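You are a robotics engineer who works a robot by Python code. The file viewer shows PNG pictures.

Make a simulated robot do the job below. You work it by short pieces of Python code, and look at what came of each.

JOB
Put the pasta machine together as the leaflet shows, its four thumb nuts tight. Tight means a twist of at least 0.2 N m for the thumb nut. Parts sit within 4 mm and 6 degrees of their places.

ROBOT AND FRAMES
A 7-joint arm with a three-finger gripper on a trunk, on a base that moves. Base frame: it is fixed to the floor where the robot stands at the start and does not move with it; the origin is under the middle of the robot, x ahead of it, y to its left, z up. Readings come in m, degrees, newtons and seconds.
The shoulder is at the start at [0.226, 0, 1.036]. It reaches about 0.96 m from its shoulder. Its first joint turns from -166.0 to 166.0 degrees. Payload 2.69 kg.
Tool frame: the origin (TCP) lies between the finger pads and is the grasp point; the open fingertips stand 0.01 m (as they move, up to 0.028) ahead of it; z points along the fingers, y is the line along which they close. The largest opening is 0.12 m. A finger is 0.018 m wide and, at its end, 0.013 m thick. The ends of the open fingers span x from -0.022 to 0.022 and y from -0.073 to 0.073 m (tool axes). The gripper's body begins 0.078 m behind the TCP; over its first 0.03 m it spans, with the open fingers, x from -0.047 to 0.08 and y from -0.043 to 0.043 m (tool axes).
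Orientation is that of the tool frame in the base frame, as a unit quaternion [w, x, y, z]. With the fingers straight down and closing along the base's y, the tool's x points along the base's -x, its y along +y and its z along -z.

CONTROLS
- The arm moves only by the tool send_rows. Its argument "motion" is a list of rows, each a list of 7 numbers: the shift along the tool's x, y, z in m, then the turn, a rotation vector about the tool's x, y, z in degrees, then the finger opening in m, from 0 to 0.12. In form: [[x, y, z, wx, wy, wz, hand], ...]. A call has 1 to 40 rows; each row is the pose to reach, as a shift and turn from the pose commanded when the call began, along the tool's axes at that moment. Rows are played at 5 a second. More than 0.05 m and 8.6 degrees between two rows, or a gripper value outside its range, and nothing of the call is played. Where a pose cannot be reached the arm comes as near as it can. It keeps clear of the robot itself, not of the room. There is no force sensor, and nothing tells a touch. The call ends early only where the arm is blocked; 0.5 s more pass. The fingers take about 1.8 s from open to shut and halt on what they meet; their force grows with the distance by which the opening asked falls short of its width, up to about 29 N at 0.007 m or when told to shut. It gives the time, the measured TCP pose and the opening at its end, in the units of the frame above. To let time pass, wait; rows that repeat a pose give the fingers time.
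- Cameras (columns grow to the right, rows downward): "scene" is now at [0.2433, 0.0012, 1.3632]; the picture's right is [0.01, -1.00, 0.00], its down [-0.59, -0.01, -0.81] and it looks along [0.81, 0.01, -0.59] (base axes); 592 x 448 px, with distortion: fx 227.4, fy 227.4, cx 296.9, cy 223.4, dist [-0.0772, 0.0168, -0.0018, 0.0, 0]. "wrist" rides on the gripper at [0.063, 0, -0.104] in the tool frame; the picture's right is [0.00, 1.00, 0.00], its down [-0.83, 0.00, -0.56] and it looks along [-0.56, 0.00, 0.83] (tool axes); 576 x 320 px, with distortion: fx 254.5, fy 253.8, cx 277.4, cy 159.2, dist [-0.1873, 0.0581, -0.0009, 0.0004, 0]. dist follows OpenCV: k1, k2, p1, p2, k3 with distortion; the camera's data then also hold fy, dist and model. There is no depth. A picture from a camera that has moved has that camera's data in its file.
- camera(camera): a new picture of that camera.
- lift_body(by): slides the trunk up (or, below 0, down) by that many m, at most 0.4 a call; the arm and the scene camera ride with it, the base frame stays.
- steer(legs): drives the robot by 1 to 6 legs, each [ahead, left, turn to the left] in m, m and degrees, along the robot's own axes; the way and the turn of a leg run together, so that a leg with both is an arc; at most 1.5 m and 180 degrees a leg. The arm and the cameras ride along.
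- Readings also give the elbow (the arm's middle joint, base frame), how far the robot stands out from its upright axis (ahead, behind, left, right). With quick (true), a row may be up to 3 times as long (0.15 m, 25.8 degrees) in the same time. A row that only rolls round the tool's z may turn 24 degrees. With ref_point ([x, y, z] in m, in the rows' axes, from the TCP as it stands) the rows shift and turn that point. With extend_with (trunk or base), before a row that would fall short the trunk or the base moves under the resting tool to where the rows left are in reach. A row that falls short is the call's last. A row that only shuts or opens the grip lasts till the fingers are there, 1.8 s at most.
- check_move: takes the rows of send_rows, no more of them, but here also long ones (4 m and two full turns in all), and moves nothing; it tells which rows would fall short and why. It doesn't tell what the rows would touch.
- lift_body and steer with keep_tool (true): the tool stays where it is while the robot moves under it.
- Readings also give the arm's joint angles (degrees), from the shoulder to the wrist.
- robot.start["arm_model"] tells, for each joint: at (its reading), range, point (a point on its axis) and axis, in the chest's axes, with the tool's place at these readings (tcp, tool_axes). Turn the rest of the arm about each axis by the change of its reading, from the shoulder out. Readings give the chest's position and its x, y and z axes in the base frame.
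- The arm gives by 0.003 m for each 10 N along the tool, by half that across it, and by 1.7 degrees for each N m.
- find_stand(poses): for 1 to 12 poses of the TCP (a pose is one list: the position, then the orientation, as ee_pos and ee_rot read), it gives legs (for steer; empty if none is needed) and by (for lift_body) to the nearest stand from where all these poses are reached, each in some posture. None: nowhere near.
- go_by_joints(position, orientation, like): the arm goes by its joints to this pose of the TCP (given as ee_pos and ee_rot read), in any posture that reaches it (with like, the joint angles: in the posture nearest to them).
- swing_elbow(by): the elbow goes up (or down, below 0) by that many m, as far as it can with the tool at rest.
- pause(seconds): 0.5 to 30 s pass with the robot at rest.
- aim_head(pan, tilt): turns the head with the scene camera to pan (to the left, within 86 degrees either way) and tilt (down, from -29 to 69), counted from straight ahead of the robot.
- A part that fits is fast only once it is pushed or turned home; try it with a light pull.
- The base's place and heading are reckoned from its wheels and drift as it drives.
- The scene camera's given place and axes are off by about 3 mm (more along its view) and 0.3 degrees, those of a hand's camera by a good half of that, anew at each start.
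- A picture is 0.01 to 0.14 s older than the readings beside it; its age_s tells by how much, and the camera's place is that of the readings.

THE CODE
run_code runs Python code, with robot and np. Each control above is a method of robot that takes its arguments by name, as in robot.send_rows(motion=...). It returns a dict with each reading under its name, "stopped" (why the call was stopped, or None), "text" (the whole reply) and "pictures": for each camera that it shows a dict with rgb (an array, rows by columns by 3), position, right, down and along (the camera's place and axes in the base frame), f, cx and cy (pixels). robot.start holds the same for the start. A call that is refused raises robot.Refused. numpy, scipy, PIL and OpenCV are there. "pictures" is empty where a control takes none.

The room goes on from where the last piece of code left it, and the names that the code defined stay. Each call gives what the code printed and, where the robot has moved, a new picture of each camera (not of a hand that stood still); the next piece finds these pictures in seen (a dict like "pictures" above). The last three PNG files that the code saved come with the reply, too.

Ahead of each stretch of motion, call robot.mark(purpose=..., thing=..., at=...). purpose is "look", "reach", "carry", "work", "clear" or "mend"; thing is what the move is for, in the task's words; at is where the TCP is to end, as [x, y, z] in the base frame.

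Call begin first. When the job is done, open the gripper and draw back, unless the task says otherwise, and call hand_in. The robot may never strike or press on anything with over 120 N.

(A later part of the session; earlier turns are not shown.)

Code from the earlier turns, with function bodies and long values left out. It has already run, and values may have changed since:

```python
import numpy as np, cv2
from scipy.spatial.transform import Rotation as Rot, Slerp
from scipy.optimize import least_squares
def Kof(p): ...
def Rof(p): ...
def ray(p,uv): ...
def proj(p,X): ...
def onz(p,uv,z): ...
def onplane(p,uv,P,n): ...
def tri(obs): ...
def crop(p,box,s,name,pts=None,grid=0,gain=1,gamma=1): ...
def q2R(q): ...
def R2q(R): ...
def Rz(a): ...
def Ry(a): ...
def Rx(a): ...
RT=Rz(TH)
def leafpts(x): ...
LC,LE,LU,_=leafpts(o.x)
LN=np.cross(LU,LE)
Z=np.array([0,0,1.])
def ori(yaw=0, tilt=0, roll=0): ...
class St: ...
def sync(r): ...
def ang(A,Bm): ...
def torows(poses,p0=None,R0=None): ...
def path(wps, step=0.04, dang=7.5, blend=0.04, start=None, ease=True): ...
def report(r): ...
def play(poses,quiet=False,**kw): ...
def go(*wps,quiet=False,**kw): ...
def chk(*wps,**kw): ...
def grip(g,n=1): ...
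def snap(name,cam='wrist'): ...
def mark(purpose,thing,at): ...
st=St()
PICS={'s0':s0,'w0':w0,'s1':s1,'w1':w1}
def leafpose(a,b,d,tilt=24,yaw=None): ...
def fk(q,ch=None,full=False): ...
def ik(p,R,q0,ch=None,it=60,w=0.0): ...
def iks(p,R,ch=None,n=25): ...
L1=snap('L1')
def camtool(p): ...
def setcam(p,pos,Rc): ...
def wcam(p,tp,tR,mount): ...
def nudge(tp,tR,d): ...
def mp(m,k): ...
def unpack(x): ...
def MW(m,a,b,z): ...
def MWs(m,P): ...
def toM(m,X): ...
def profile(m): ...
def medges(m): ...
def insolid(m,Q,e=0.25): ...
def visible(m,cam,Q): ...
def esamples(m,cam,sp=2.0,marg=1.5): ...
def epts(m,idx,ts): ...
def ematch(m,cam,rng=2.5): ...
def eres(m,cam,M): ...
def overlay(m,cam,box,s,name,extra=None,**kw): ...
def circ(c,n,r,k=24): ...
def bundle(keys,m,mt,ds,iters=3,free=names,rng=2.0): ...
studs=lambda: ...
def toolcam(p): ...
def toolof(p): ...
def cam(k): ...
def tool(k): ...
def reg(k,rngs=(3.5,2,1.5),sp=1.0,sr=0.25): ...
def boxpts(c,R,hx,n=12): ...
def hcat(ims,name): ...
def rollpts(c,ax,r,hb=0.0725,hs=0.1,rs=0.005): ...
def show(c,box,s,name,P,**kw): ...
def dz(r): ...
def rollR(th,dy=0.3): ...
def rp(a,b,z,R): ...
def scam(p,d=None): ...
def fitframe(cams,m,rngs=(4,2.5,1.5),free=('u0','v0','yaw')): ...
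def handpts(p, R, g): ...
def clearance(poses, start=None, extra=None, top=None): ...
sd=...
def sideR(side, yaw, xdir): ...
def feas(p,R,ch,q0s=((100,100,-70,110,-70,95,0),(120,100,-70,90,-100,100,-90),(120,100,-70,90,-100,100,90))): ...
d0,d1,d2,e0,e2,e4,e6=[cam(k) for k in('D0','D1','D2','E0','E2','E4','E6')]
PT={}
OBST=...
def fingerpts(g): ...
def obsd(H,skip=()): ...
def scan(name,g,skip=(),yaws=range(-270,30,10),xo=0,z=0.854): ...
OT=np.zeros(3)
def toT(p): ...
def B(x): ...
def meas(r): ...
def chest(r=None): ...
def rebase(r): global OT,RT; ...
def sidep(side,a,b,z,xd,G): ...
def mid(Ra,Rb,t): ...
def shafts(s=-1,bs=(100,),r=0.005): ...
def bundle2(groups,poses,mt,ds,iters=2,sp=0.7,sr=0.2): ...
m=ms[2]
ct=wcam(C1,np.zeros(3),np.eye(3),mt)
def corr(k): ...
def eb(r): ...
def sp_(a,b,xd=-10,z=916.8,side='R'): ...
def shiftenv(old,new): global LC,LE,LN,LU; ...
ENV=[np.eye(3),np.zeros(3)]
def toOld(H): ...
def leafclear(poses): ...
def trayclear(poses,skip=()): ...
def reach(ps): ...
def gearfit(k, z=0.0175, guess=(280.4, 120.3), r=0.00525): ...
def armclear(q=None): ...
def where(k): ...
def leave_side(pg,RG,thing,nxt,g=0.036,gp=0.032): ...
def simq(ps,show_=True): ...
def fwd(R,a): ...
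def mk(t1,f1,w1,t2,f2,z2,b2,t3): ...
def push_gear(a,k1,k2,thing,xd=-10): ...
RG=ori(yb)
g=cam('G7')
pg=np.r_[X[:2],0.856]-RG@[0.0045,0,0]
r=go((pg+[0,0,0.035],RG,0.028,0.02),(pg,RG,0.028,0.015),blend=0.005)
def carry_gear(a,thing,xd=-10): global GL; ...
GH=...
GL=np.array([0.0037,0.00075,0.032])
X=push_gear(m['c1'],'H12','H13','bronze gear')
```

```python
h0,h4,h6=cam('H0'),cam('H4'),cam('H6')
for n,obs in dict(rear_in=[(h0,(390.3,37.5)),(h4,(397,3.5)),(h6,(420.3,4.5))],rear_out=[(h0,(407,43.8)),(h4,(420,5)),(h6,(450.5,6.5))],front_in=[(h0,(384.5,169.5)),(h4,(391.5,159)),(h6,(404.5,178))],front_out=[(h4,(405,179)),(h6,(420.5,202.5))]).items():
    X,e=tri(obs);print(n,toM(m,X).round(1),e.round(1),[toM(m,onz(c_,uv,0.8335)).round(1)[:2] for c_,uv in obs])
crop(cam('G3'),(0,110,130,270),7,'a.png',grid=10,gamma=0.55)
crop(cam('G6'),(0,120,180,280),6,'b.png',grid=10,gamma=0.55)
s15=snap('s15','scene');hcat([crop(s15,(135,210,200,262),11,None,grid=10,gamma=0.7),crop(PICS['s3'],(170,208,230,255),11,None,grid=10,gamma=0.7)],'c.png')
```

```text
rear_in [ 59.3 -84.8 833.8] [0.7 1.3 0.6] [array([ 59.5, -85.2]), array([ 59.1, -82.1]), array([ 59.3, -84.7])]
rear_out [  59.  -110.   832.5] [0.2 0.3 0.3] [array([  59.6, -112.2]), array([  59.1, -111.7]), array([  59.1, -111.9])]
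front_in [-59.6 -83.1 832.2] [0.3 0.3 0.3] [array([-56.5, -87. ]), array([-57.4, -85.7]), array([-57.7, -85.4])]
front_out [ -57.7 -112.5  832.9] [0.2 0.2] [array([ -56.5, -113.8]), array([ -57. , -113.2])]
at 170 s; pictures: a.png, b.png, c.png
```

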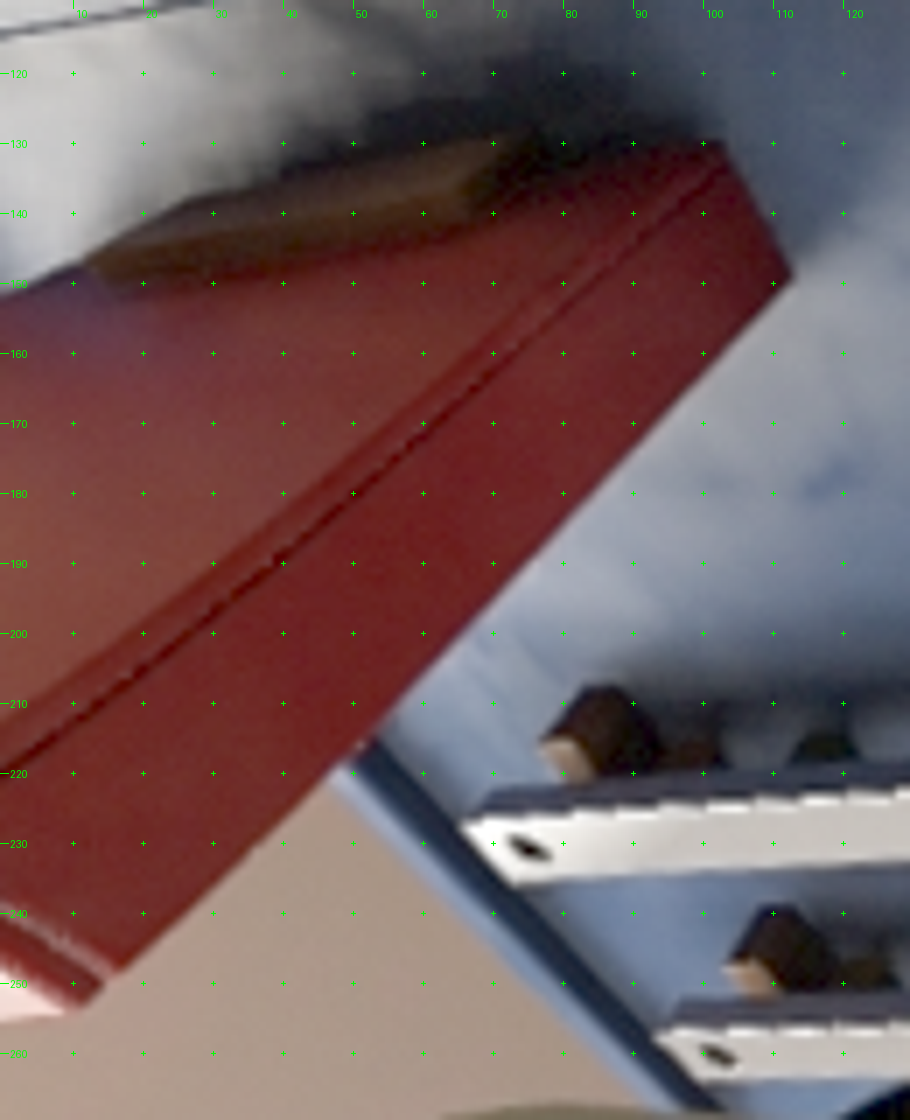

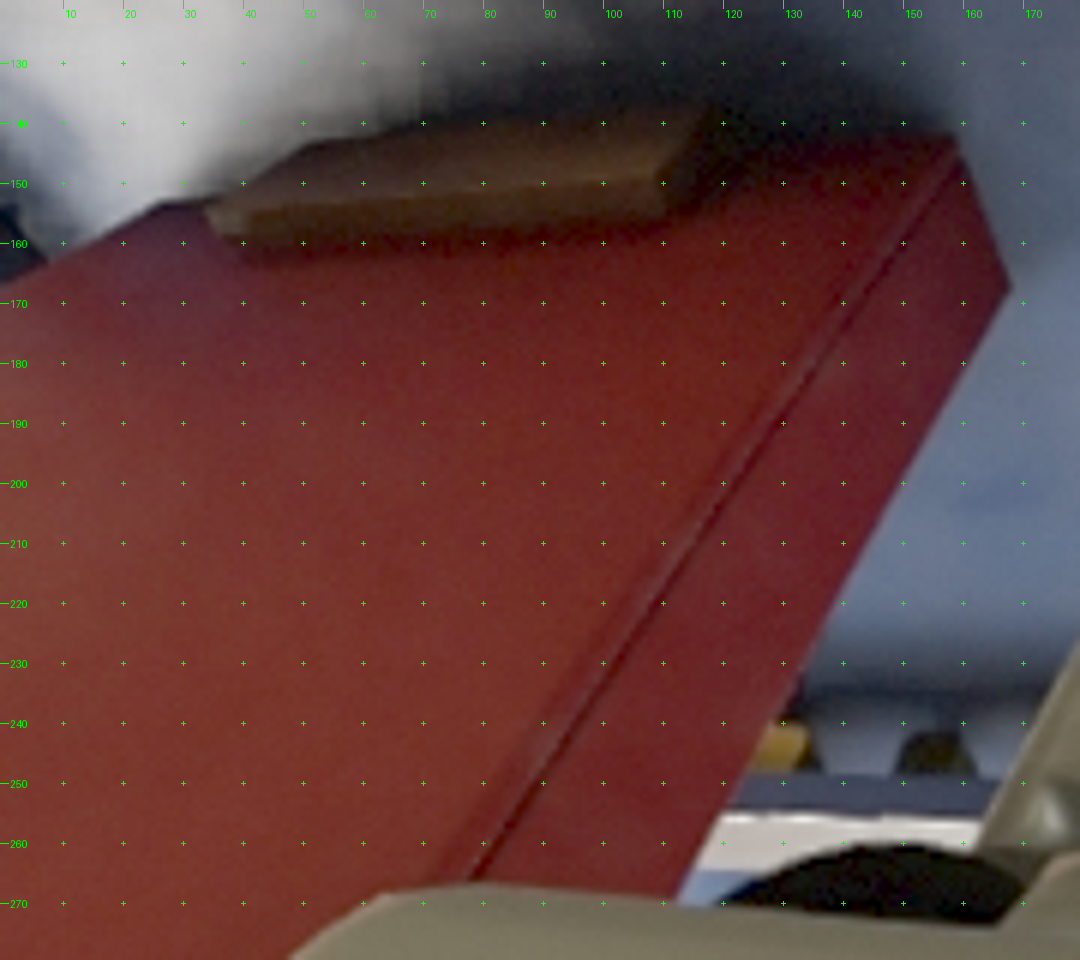

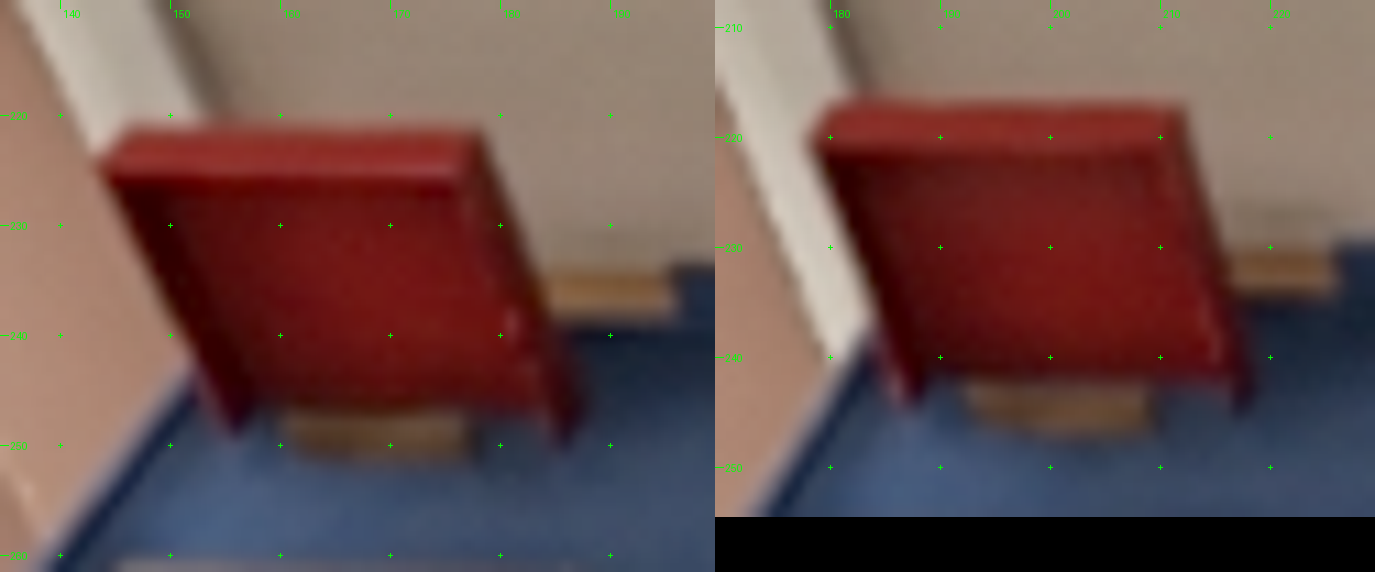

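```python
g3,g5,g6=cam('G3'),cam('G5'),cam('G6')
def scam(p,d=None):
    d=sd if d is None else d
    return setcam(p,p['position']+d[:3]*1e-3,Rof(p)@Rot.from_rotvec(np.radians(d[3:])).as_matrix().T)
def oldcam(c): return setcam(c,ENV[0]@c['position']+ENV[1],Rof(c)@ENV[0].T)
def cv(x,f,l,t): return np.array([x[0],x[1],0])+Rz(x[2])@np.array([-f*x[4],l*x[3],x[6] if t else x[5]])
CO=[(g5,(-1,-1,0),(188,112.7),1),(g5,(1,-1,0),(195.3,133.3),1),(g5,(-1,-1,1),(124.5,207),1),(g5,(1,-1,1),(143,236),.7),(g5,(-1,1,0),(83,133.7),1),
(g3,(-1,-1,0),(102.5,129.7),1),(g3,(1,-1,0),(113,149),1),(g3,(1,-1,1),(12.5,253),.5),(g6,(-1,-1,0),(158.5,141.7),1),(g6,(1,-1,0),(168.3,167),1),(g6,(-1,1,0),(26,153.3),1),
(oldcam(d0),(1,-1,0),(521,144.3),.7),(oldcam(d0),(-1,-1,0),(511.3,159.5),.7),
(scam(s15),(1,1,1),(143,224.5),.5),(scam(s15),(-1,1,1),(146,221.3),.5),(scam(s15),(-1,-1,1),(178.3,221.3),.5),(scam(s15),(1,-1,0),(186,250.3),.5),(scam(s15),(1,1,0),(155.3,249.3),.5)]
o=least_squares(lambda x:np.concatenate([(proj(c_,cv(x,*k))[0]-uv)*w for c_,k,uv,w in CO]),[1.0,0.13,0,0.056,0.011,0.824,0.935],loss='soft_l1')
CV=o.x;print(CV,o.fun.round(1),toOld(np.r_[CV[:2],0]))
```

```text
[ 1.0074  0.1322 -0.5327  0.0549  0.01    0.8265  0.9359] [ 0.2 -0.   0.5  0.4 -0.9 -0.2 -0.3 -1.3  0.3  0.3  0.2  0.3  0.3  0.3 -0.4 -0.1  0.1  0.3 -0.3  0.4 -0.4  0.1 -1.3 -1.1 -1.2 -0.8  0.7 -0.8  0.9
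 -1.   0.8 -0.7  0.5 -0.6  0.7 -0.5] [1.0382 0.0316 0.    ]
at 170 s; pictures: none, as the robot has not moved
```

```python
mark('clear','bronze gear',st.p+[0,-0.05,0])
go((st.p,None,0.029),ease=False,quiet=True)
snap('H14');crop(cam('H14'),(200,0,380,200),5,'b.png',gamma=0.7)
mark('reach','gear cover',(CV[0],CV[1],0.957))
Rh=st.R;RG=ori(-90)
ps=path([(st.p+[0,-0.04,0],None,None,0.02),(st.p+[0.01,-0.03,0.11],mid(Rh,RG,0.3),None),((0.74,-0.40,1.05),mid(Rh,RG,0.8),0.04),((0.82,-0.25,1.04),RG,None)],blend=0.04)
simq(ps)
if min(clearance(ps[2:],start=ps[1]),leafclear(ps))>15 and reach(ps):
    play(ps)
    sb=snap('s16','scene');RT0,OT0=RT.copy(),OT.copy()
    r=robot.steer(legs=[[0.0,0.13,0]]);print(r['text'])
    EEOFF=np.array([-0.0005,0.001,0.002]);rebase(r);mv=RT0.T@(OT-OT0);print(np.degrees(np.arctan2(RT[1,0],RT[0,0])),mv)
    sa=snap('s17','scene');snap('K0')
```

```text
q min [ 56.  71. -90.  94. -56.  96. -32.] max [116. 120. -65. 112. -17. 115.  13.] end [ 56. 120. -71. 109. -56.  96. -29.] elbow [ 0.62 -0.55  1.22] low 0.91
clearance to plates/studs 34.4 mm at row 0
leaflet clearance 102 mm
21 every row is in reach
t 175.1 stop None p [ 0.8183 -0.2479  1.0414] err mm [-1.7  2.1  1.4] rot [ 0.06 -0.1   0.3 ] g 0.0404 q [54.5, 116.4, -68.3, 109.5, -57.6, 99.3, -27.4] trunk 0.008
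time: 176.6
ee_pos: [0.8695, 0.1421, 1.0429]
ee_rot: [0.0, 0.546, 0.838, 0.001]
gripper_width: 0.0404
joint angles: [54.6, 116.4, -68.3, 109.5, -57.6, 99.3, -27.4]
elbow: [0.8162, -0.21, 1.2034]
trunk travel left (down, up): [-0.606, 0.008]
robot x, y, heading: [0.3227, -0.1646, 23.8]
stands out: [0.672, 0.306, 0.306, 0.307]
chest position: [0.4374, -0.1133, 1.0281]
chest axes: [[0.9159, 0.4014, 0.0], [-0.4014, 0.9159, -0.0008], [-0.0003, 0.0007, 1.0]]
head pan, tilt: [0.7, 36.2]
23.54888383090118 [-0.0005  0.1369  0.    ]
at 177 s; pictures: scene, wrist, b.png
```

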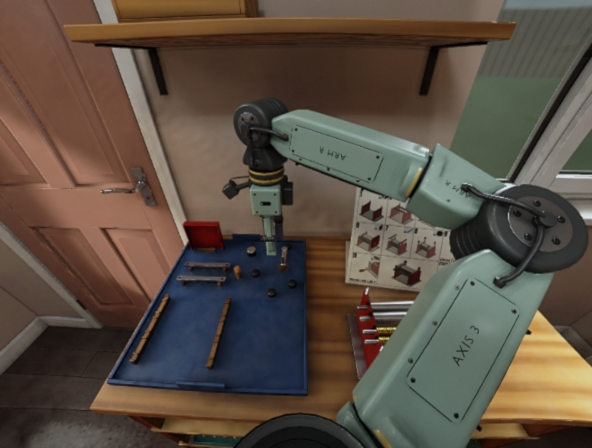

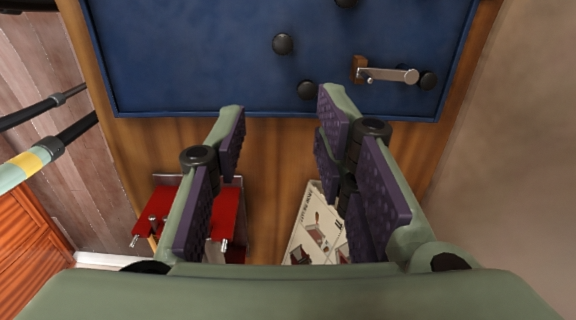

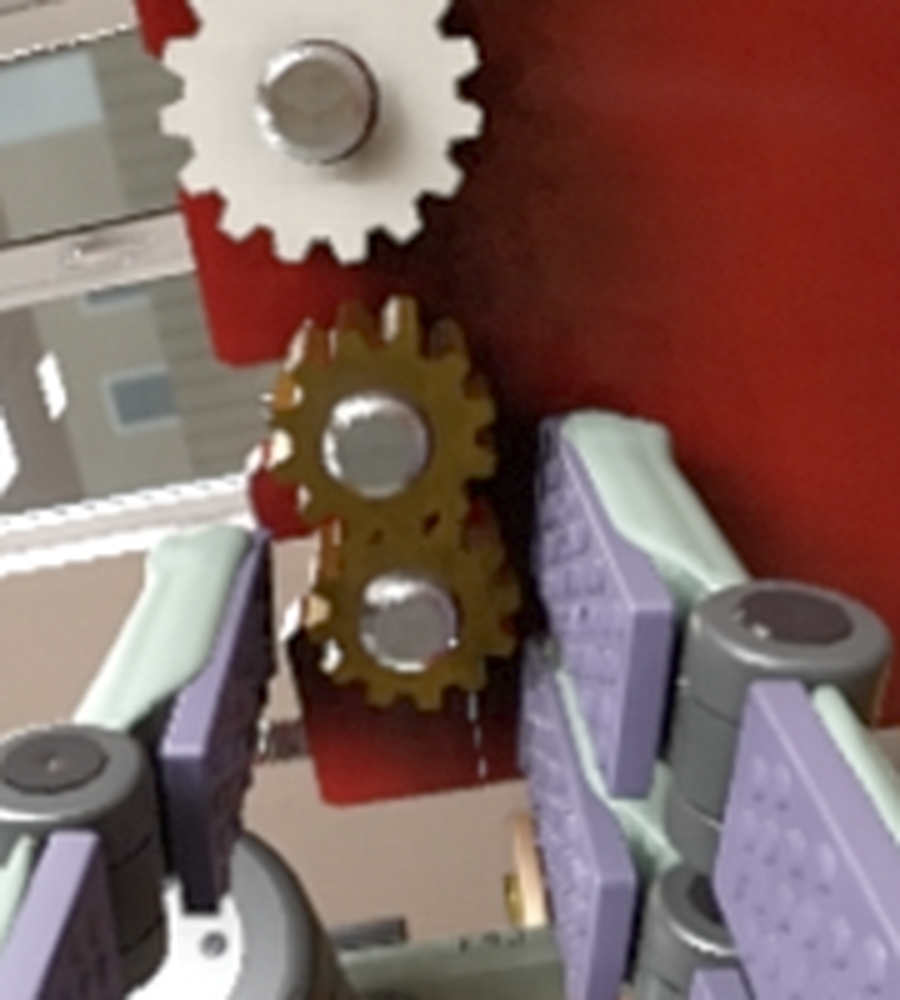

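```python
mPrev=dict(m)
m0_={**m,'u0':m['u0']+0.5,'v0':m['v0']-132.5}
mW=fitframe([cam('K0')],m0_,rngs=(4,2.5,1.5));mS=fitframe([scam(sa)],m0_,rngs=(3,2,1.5));mJ=fitframe([cam('K0'),scam(sa)],mW,rngs=(2,1.5))
m=mJ
dR=Rz(m['yaw']-mPrev['yaw']);CV[:2]=(dR@np.r_[CV[:2]-np.array([mPrev['u0'],mPrev['v0']])*1e-3,0])[:2]+np.array([m['u0'],m['v0']])*1e-3;CV[2]+=m['yaw']-mPrev['yaw']
shiftenv(mPrev,m);print(CV)
def covpts(x): return boxpts(np.r_[x[:2],(x[5]+x[6])/2],Rz(x[2]),np.array([x[4],x[3],(x[6]-x[5])/2]),n=25)
overlay(m,cam('K0'),(110,0,470,270),4,'a.png',np.vstack([circ(PT['n1'],Z,0.012)]),gamma=0.8)
show(scam(sa),(160,205,320,305),8,'b.png',np.vstack([covpts(CV),PT['knob'],PT['n1'],PT['h1a'],PT['h2a']]),gamma=0.8)
```

```text
frame {'u0': 686.09, 'v0': -537.3, 'yaw': -0.6} [(176, 0.35)]
frame {'u0': 684.77, 'v0': -536.83, 'yaw': -0.21} [(138, 0.24)]
frame {'u0': 686.14, 'v0': -537.34, 'yaw': -0.47} [(176, 0.33), (142, 0.32)]
[ 1.0089 -0.0017 -0.767   0.0549  0.01    0.8265  0.9359]
at 177 s; pictures: a.png, b.png
```

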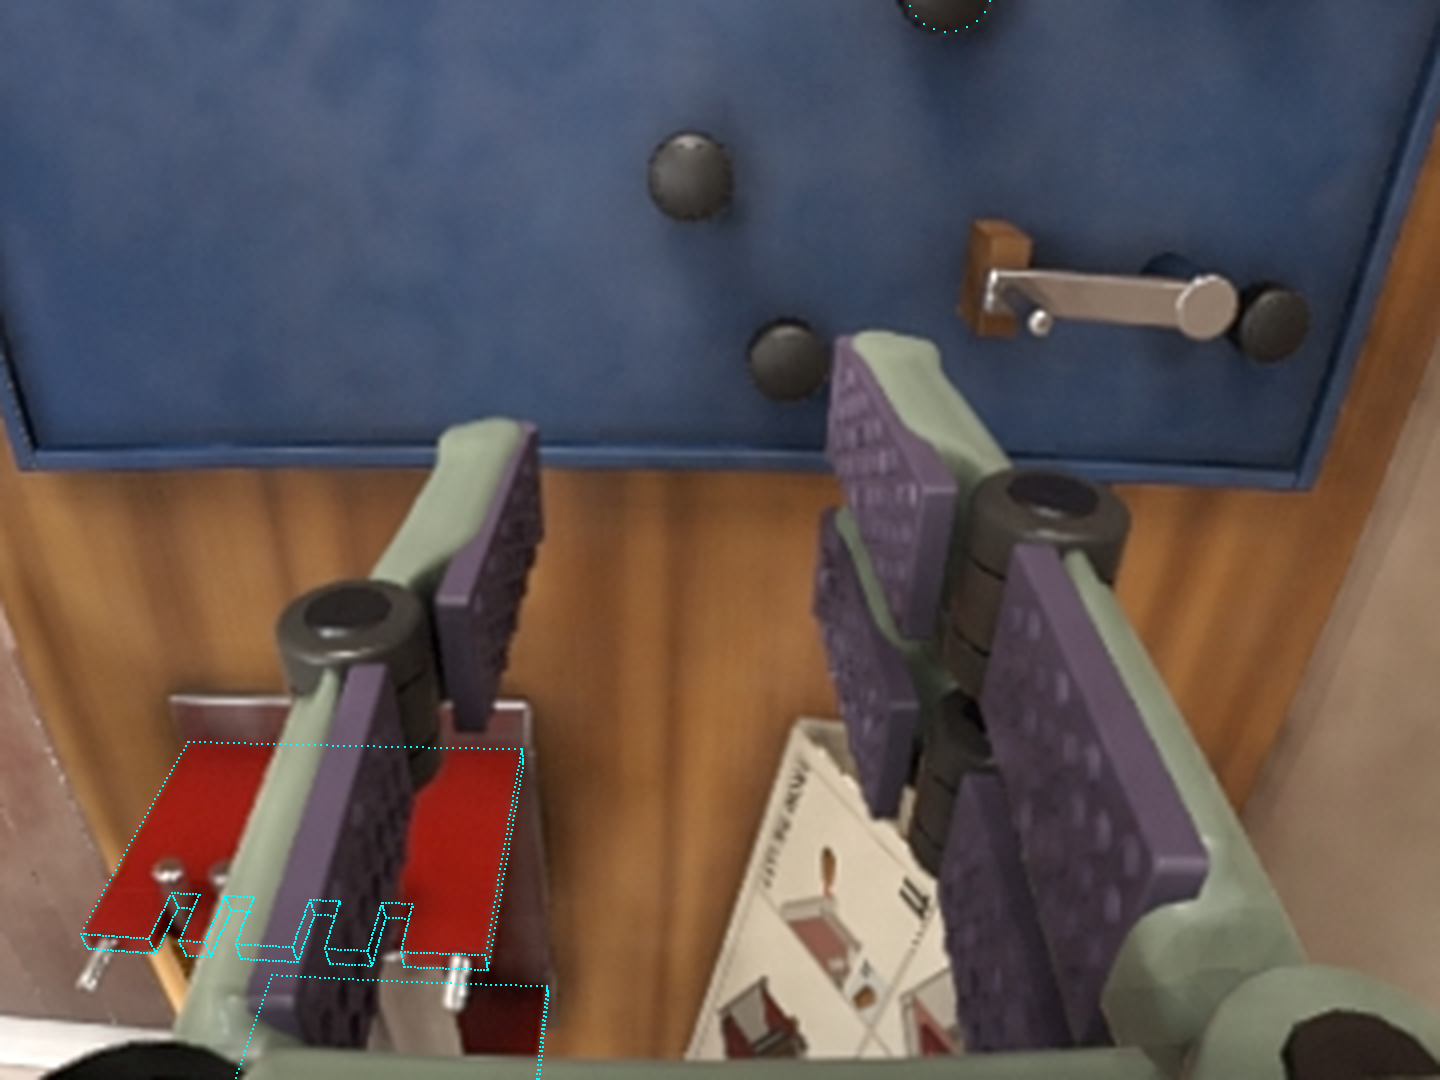

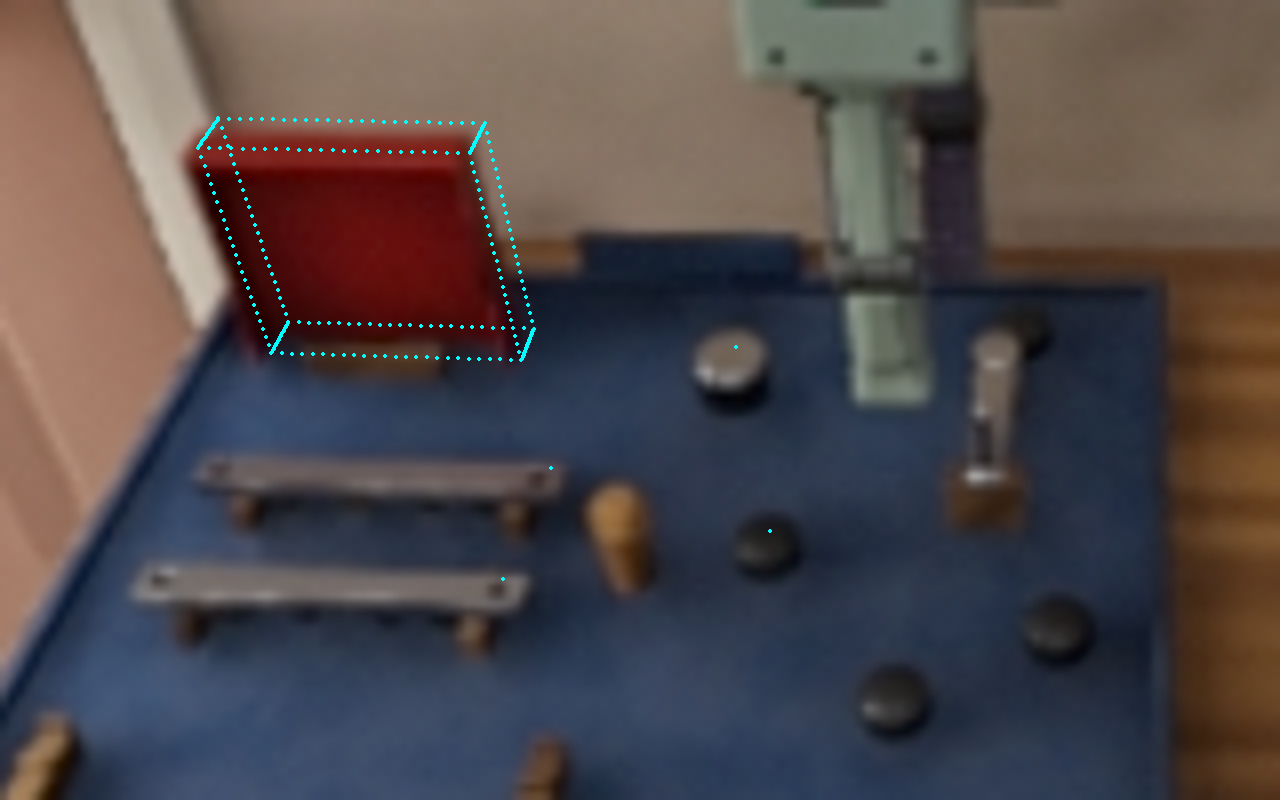

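```python
RG=ori(-90.5);pc=np.array([CV[0]-0.002,CV[1]+0.002,0.957])
ps=path([(pc+[-0.03,-0.03,0.055],RG,0.042),(pc+[0,0.0,0.028],RG,0.042,0.025)],blend=0.03)
simq(ps)
if reach(ps):
    play(ps);snap('K1');show(cam('K1'),(200,0,360,240),5,'a.png',covpts(CV),gamma=0.7,grid=10)
```

```text
q min [ -4. 110. -96.  46. -71.  97. -39.] max [ 51. 118. -71. 107. -58. 100. -26.] end [ -4. 110. -96.  46. -71. 100. -39.] elbow [ 0.76 -0.25  1.15] low 1.15
10 every row is in reach
t 179.0 stop None p [1.0051 0.0005 0.9893] err mm [-1.7  0.2  4.3] rot [0.19 0.12 0.21] g 0.0419 q [-3.9, 109.1, -92.6, 46.2, -74.2, 101.2, -38.5] trunk 0.008
at 179 s; pictures: scene, wrist, a.png
```

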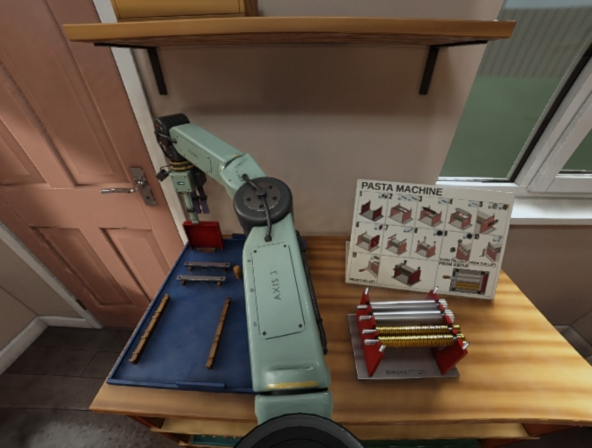

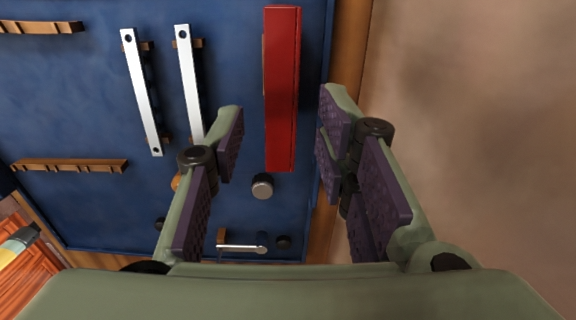

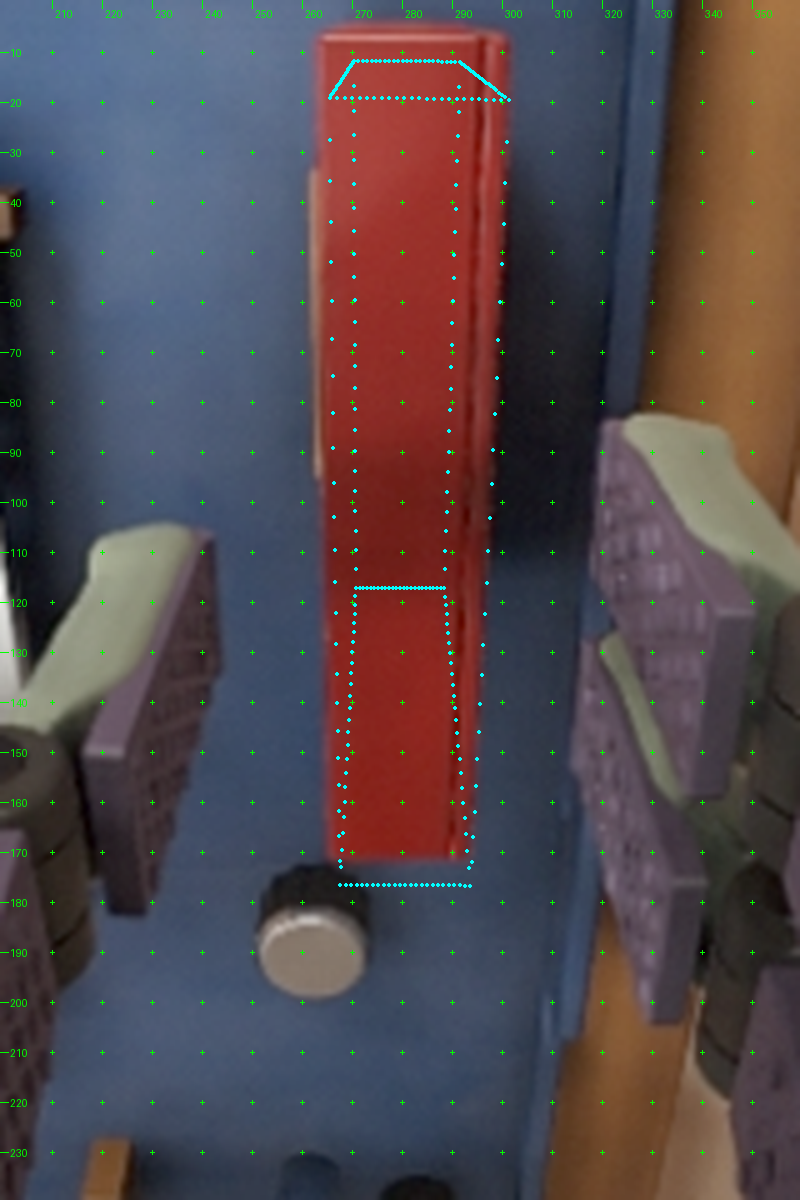

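```python
k1=cam('K1')
for n,uv in[('knob',(262.2,190.7)),('h1a',(158,150.5))]: print(n,(onz(k1,uv,PT[n][2])-PT[n])*1e3)
print('K0 n1',(onz(cam('K0'),(346.3,-4),PT['n1'][2])-PT['n1'])*1e3)
print((toolcam(PICS['K1'])[0]-st.p)*1e3,np.degrees(Rot.from_matrix(toolcam(PICS['K1'])[1]@st.R.T).as_rotvec()))
for z in(0.934,0.936,0.938):
    P=[onz(k1,uv,z) for uv in((262.7,5.8),(302,6.2),(265,171.6),(293.3,171.6))]
    print(z,np.mean(P,0),np.linalg.norm(P[0]-P[1]),np.linalg.norm(P[2]-P[3]),np.linalg.norm(P[0]-P[2]),np.degrees(np.arctan2(*((P[0]+P[1]-P[2]-P[3])[[1,0]])))-90)
crop(k1,(105,10,215,170),7,'a.png',grid=10,gamma=0.7)
```

```text
knob [-0.3619  4.6656  0.    ]
h1a [2.976  1.2503 0.    ]
K0 n1 [-0.8389 -0.169   0.    ]
[-2.6033  1.665   2.2681] [ 0.1201 -0.0037  0.4272]
0.934 [1.0081 0.0035 0.934 ] 0.021718871397517766 0.02163392977161575 0.11367158286385708 -1.0174077045189307
0.936 [1.0081 0.0043 0.936 ] 0.021440573656817917 0.021356720442102295 0.11221503642947901 -1.017407704519016
0.938 [1.008 0.005 0.938] 0.021162275916118398 0.021079511112588618 0.110758489995101 -1.017407704518945
at 179 s; pictures: a.png
```

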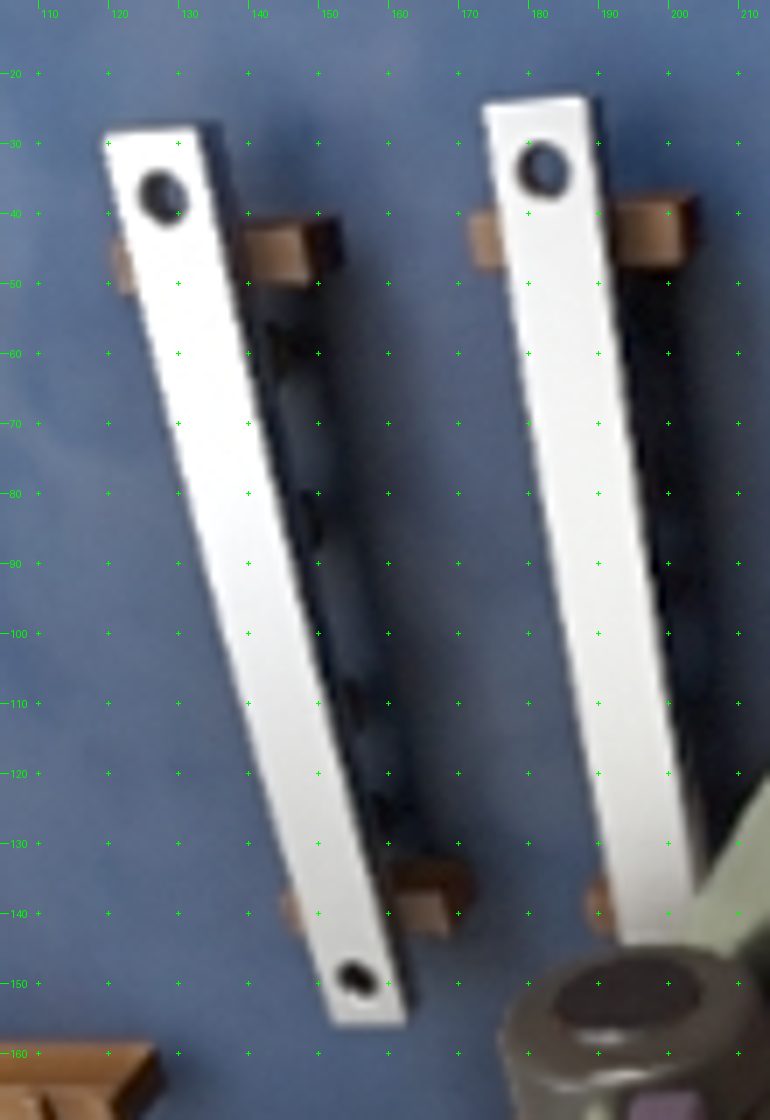

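```python
RG=ori(-91.0);pc=np.array([1.0081-0.0003,0.0043,0.958])
mark('reach','gear cover',pc)
go((pc,RG,0.036,0.012),quiet=True);grip(0.0)
snap('K2');k2=cam('K2');tp,tR=tool('K2')
CB=lambda tp,tR,c=(0,0,0.077):boxpts(tp+tR@np.array(c),tR,np.array([0.056,0.0108,0.055]),n=25)
show(k2,(200,0,360,240),5,'a.png',CB(tp,tR),gamma=0.7,grid=10)
```

```text
t 181.1 stop None p [1.0054 0.0041 0.9624] err mm [-2.4 -0.2  4.4] rot [ 0.19 -0.29  0.29] g 0.0215 q [-3.1, 107.2, -93.2, 48.7, -74.9, 98.7, -36.6] trunk 0.008
at 181 s; pictures: scene, wrist, a.png
```

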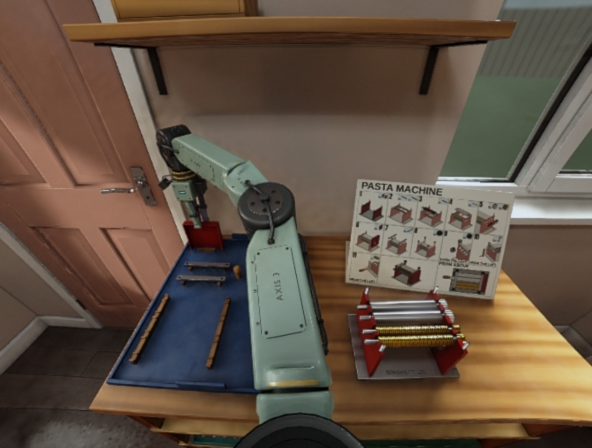

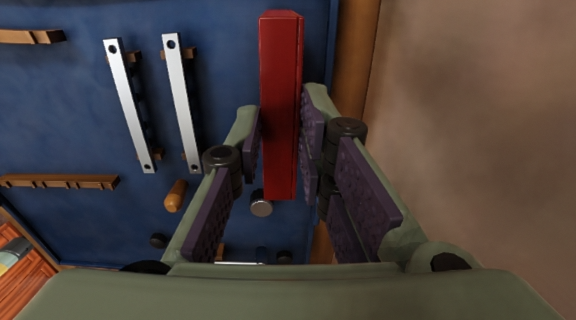

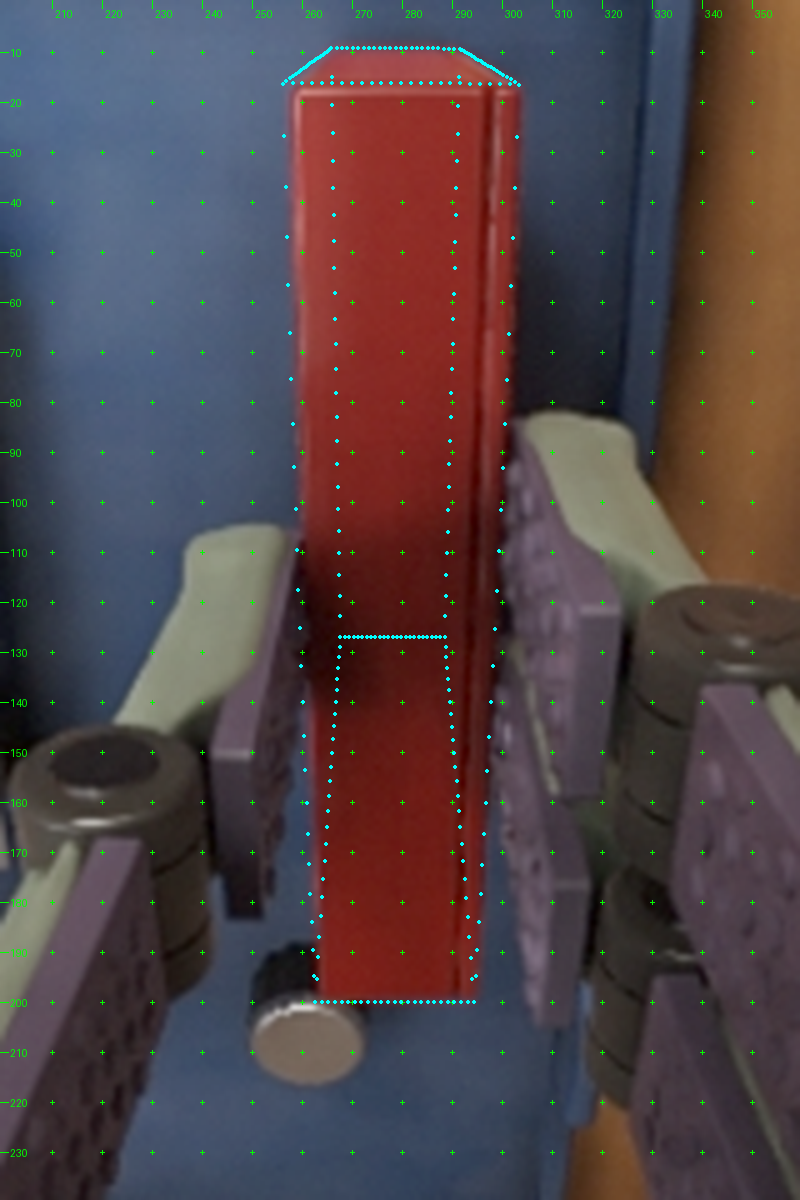

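```python
CBOT=np.array([-0.0002,0.0005,0.132]);BC=-97.6
def covp(a,b,z,dy=0):
    R=ori(-180+m['yaw']+0.3+dy);return MW(m,a,b,z)-R@CBOT,R
p,R=covp(0.3,BC,945)
mark('carry','gear cover',covp(0.3,BC,828)[0])
ps=path([(st.p+[0,0,0.04],None,None,0.02),((0.90,-0.12,1.07),ori(-105),None),((0.74,-0.42,1.12),ori(-155),None),(p+[0,-0.002,0.04],R,None),(p,R,None,0.02)],blend=0.04)
CE=[(x,y,0.132) for x in np.linspace(-0.056,0.056,9) for y in(-0.011,0.011)]
simq(ps)
cl=clearance(ps[:-3],extra=CE);leafclear(ps)
if cl>15 and reach(ps):
    play(ps);snap('K3');reg('K3');k=cam('K3');tp,tR=tool('K3')
    def fence(z=833.2): return MWs(m,[(a,b,z) for a in np.linspace(-58.8,59.2,40) for b in(-83,-112)]+[(a,b,z) for a in(-58.8,59.2) for b in np.linspace(-83,-112,15)])
    overlay(m,k,(60,0,380,260),4.3,'a.png',fence(),gamma=0.7)
    crop(snap('s18','scene'),(340,200,500,390),6,'b.png',gamma=0.7)
```

```text
q min [ -5. 108. -93.  44. -75. 100. -38.] max [106. 122. -54. 110. -49. 115.  15.] end [106. 109. -61. 102. -63. 112.   7.] elbow [ 0.36 -0.64  1.16] low 1.13
clearance to plates/studs 34.3 mm at row 20
leaflet clearance 222 mm
24 would fall short: row 19, 20, 21 (row 19: the arm would meet the robot's body; short by 0.032 m and 4.0 degrees; another posture of the arm reaches the last pose; with extend_with the robot looks for a place from which the rows are in reach)
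at 181 s; pictures: scene, wrist
```

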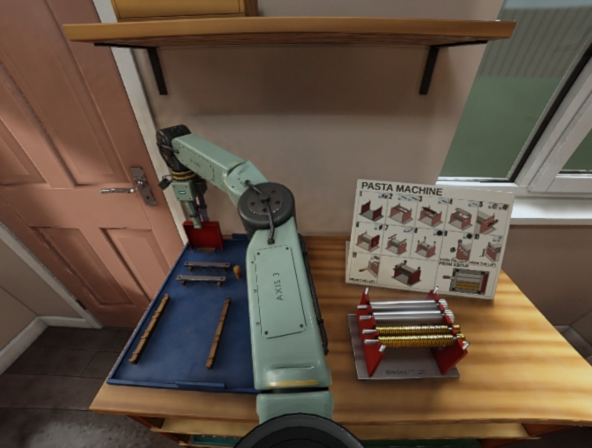

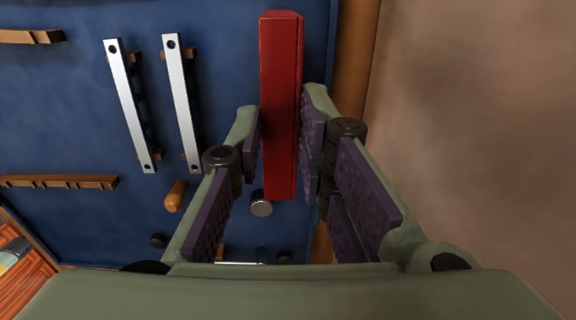

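```python
import inspect
from PIL import Image
a=robot.camera(camera='scene')['pictures']['scene'];b=robot.camera(camera='wrist')['pictures']['wrist']
Image.fromarray(a['rgb']).resize((1184,896),Image.LANCZOS).save('s.png');Image.fromarray(b['rgb']).resize((1152,640),Image.LANCZOS).save('w.png')
print(list(PICS.keys()));print(OBST);print(PT);print(ENV)
```

```text
['s0', 'w0', 's1', 'w1', 'L0', 's2', 'L1', 's3', 'M0', 'C0', 'C1', 'M1', 's4', 'M2', 'M3', 's5', 'M4', 'D0', 's6', 'D1', 'D2', 'M5', 's7', 'M6', 'M7', 'M8', 'E0', 'E1', 'M9', 'M10', 'E2', 'E3', 'M11', 'M12', 'M13', 'E4', 'E5', 'M14', 'M15', 'E6', 's8', 'E7', 'N0', 's9', 'N1', 'N2', 'N3', 'N4', 'N5', 's10', 'G0', 's11', 'G1', 's12', 's13', 'G2', 'H0', 'H1', 'H2', 's14', 'H3', 'G3', 'G4', 'H4', 'H5', 'H6', 'H7', 'G5', 'G6', 'H8', 'H9', 'H10', 'G7', 'G8', 'H11', 'H12', 'H13', 's15', 'H14', 's16', 's17', 'K0', 'K1', 'K2']
{'handle': ('c', (0.918, -0.098), 0.0085, 0.824, 0.85), 'handleb': ('c', (0.918, -0.098), 0.0108, 0.85, 0.872), 'bar1': ('b', (0.885, 0.9), (-0.0655, 0.08), 0.824, 0.846), 'blk1': ('b', (0.877, 0.908), (-0.053, -0.044), 0.824, 0.838), 'bar2': ('b', (0.941, 0.957), (-0.0665, 0.08), 0.824, 0.846), 'knob': ('c', (1.0168, -0.1195), 0.0134, 0.824, 0.848), 'rimB': ('b', (1.079, 1.09), (-0.3, 0.13), 0.82, 0.8345), 'gripB': ('b', (1.079, 1.09), (-0.143, -0.03), 0.82, 0.86), 'rimR': ('b', (0.6, 1.09), (-0.3, -0.289), 0.82, 0.8345), 'n1': ('c', (0.9247, -0.1475), 0.012, 0.824, 0.839), 'n2': ('c', (0.856, -0.2025), 0.012, 0.824, 0.839), 'n3': ('c', (0.888, -0.257), 0.012, 0.824, 0.839), 'n4': ('c', (1.05, -0.237), 0.012, 0.824, 0.839), 'crank': ('b', (0.945, 1.03), (-0.237, -0.217), 0.824, 0.853), 'pin': ('c', (0.953, -0.227), 0.004, 0.85, 0.885), 'cblk': ('b', (0.944, 0.96), (-0.243, -0.212), 0.824, 0.845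), 'rack': ('b', (0.655, 0.84), (-0.094, -0.082), 0.824, 0.845), 'cover': ('b', (1.01, 1.06), (-0.035, 0.1), 0.824, 0.94)}
{'wg1': array([ 0.664 , -0.2891,  0.8387]), 'wg2': array([ 1.0263, -0.2113,  0.8389]), 'bg2': array([ 1.0309, -0.1337,  0.8398]), 'bg1': array([ 0.8497, -0.1213,  0.8383]), 'knob': array([ 0.9865, -0.1526,  0.847 ]), 'handle': array([ 0.8878, -0.1305,  0.87  ]), 'n1': array([ 0.8942, -0.18  ,  0.8387]), 'h1a': array([ 0.8622, -0.0888,  0.8464]), 'h2a': array([ 0.9198, -0.0918,  0.8437])}
[array([[ 1.   ,  0.007,  0.   ],
       [-0.007,  1.   ,  0.   ],
       [ 0.   ,  0.   ,  1.   ]]), array([-0.0295, -0.0261,  0.    ])]
at 181 s; pictures: s.png, w.png
```

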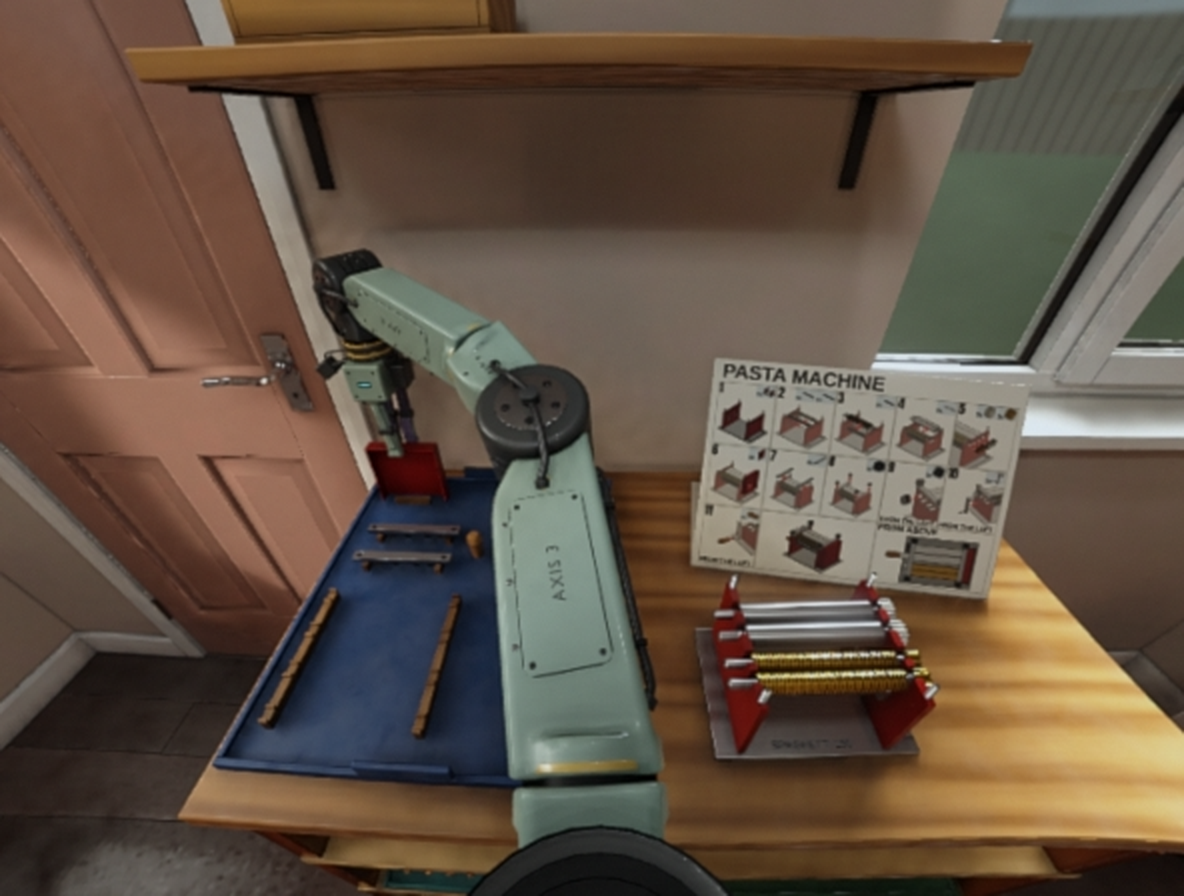

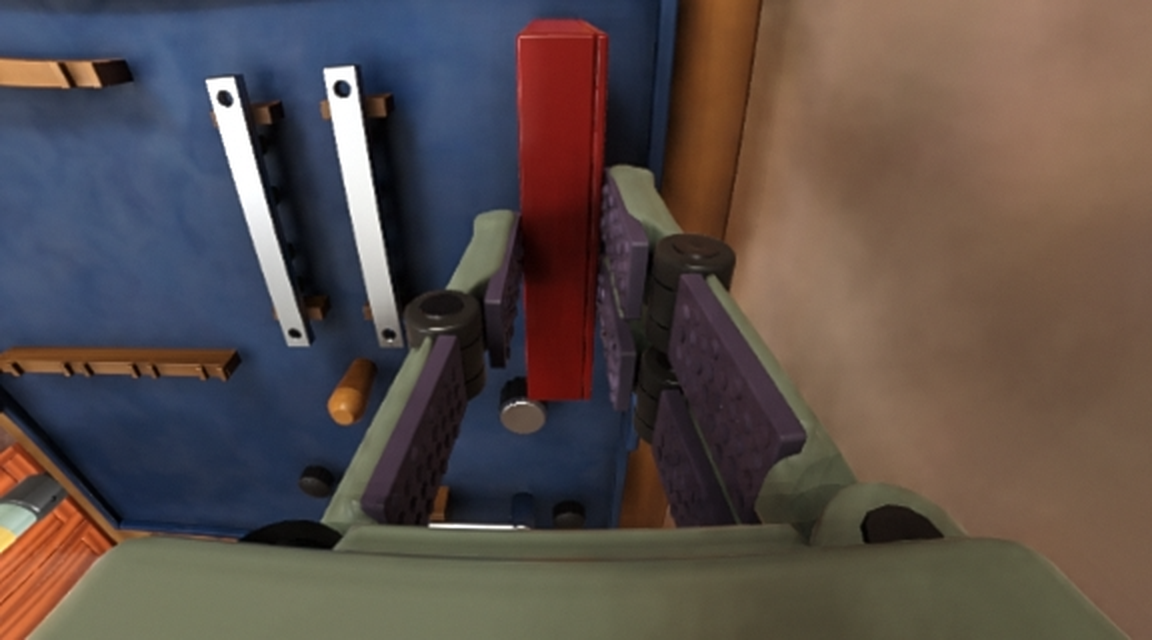

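```python
pE,RE=covp(0.3,BC,941)
print(pE)
def tl(R,ax,a): return Rot.from_rotvec(np.radians(a)*np.array(ax,float)).as_matrix()@R
def covpose(R,bot): return np.array(bot)-R@CBOT
for name,tilt,zb in(('flat',0,0.965),('tilt10',10,0.967),('tilt20',20,0.97)):
    R2=tl(ori(-160),[-1,0,0],tilt)
    R3=tl(RE,[-1,0,0],tilt*0.6)
    w=[(st.p+[0,0,0.04],st.R,0),(np.array([0.90,-0.12,1.06]),ori(-105),0),(covpose(R2,[0.73,-0.40,zb]),R2,0),(covpose(R3,MW(m,0.3,BC,zb*1e3)),R3,0),(pE,RE,0)]
    ps=path(w,blend=0.012);print(name,R2[:,2].round(2));reach(ps);simq(ps)
```

```text
[ 0.6858 -0.6344  1.073 ]
flat [ 0.  0. -1.]
22 every row is in reach
q min [ -5. 107. -93.  45. -75. 100. -38.] max [106. 122. -54. 115. -48. 115.  23.] end [106. 107. -60. 103. -64. 113.   8.] elbow [ 0.36 -0.65  1.15] low 1.14
tilt10 [ 0.   -0.17 -0.98]
22 would fall short: row 15, 16, 17, 18, 19, 20, 21, 22 (row 15: the arm would meet the robot's body; short by 0.017 m and 2.0 degrees; another posture of the arm reaches the last pose; with extend_with the robot looks for a place from which the rows are in reach)
q min [ -5. 106. -93.  45. -75. 101. -38.] max [105. 124. -53. 118. -51. 115.  29.] end [105. 106. -59. 103. -65. 115.   8.] elbow [ 0.36 -0.65  1.14] low 1.14
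tilt20 [ 0.   -0.34 -0.94]
23 would fall short: row 14, 15, 16, 17, 18, 19, 20, 21, 22, 23 (row 14: the arm would meet the robot's body; short by 0.012 m and 2.0 degrees; another posture of the arm reaches the last pose; with extend_with the robot looks for a place from which the rows are in reach)
q min [ -5. 106. -93.  45. -75. 101. -38.] max [105. 124. -53. 120. -54. 115.  39.] end [105. 106. -59. 103. -65. 115.   9.] elbow [ 0.36 -0.65  1.14] low 1.14
at 181 s; pictures: scene, wrist
```

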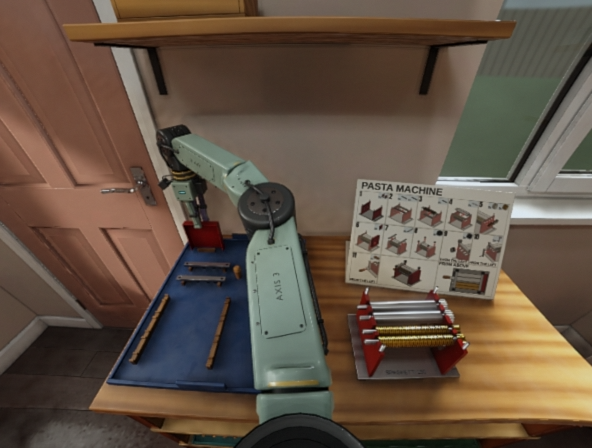

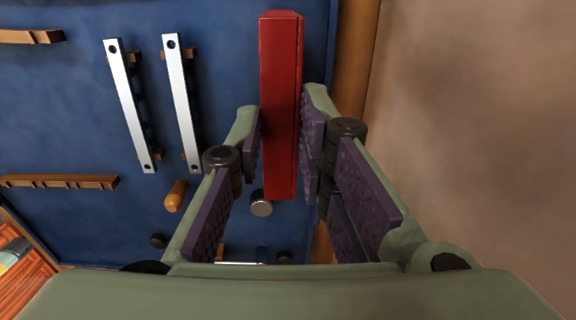

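```python
R2=ori(-160);zb=0.966
w=[(st.p+[0,0,0.04],st.R,0),(np.array([0.90,-0.12,1.065]),ori(-105),0),(covpose(R2,[0.73,-0.39,zb]),R2,0),(covpose(RE,MW(m,0.3,BC,zb*1e3)),RE,0),(pE,RE,0,0.02)]
ps=path(w,blend=0.012)
ex=CB(np.zeros(3),np.eye(3))
c1=clearance(ps,extra=ex);c2=leafclear(ps)
c3=min(obsd(toOld(p+ex@R.T),('cover',))[0] for p,R,g in ps[1:]);print('tray',c3)
D=np.vstack([p+ex@R.T for p,R,g in ps])-LC;print('cover to leaflet plane',np.abs(D@LN)[(D@LE>-0.02)].min())
ok=reach(ps+[(pE-[0,0,d],RE,0) for d in(0.04,0.08,0.113)])
for p,R,g in ps[-8:]: print(toM(m,p+R@CBOT).round(1))
if ok and c1>5 and c2>20 and c3>0.008:
    mark('carry','gear cover',pE-[0,0,0.112]);play(ps);snap('V0');snap('s18','scene');crop(PICS['V0'],None,2,'w.png')
```

```text
clearance to plates/studs 5.1 mm at row 20
leaflet clearance 223 mm
tray 0.042974649594623625
cover to leaflet plane 0.1388012612330226
25 every row is in reach
[ 35.8 107.9 966. ]
[ 29.1  69.  966. ]
[ 22.4  30.2 966. ]
[ 15.7  -8.6 966. ]
[  9.  -47.4 966. ]
[  2.3 -86.3 966. ]
[  0.3 -97.6 948.9]
[  0.3 -97.6 941. ]
t 186.0 stop None p [ 0.6862 -0.6352  1.0752] err mm [ 0.4 -0.8  2.2] rot [-0.05 -0.22  0.28] g 0.0215 q [107.3, 110.1, -62.0, 102.9, -62.5, 110.5, 5.7] trunk 0.008
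at 186 s; pictures: scene, wrist, w.png
```

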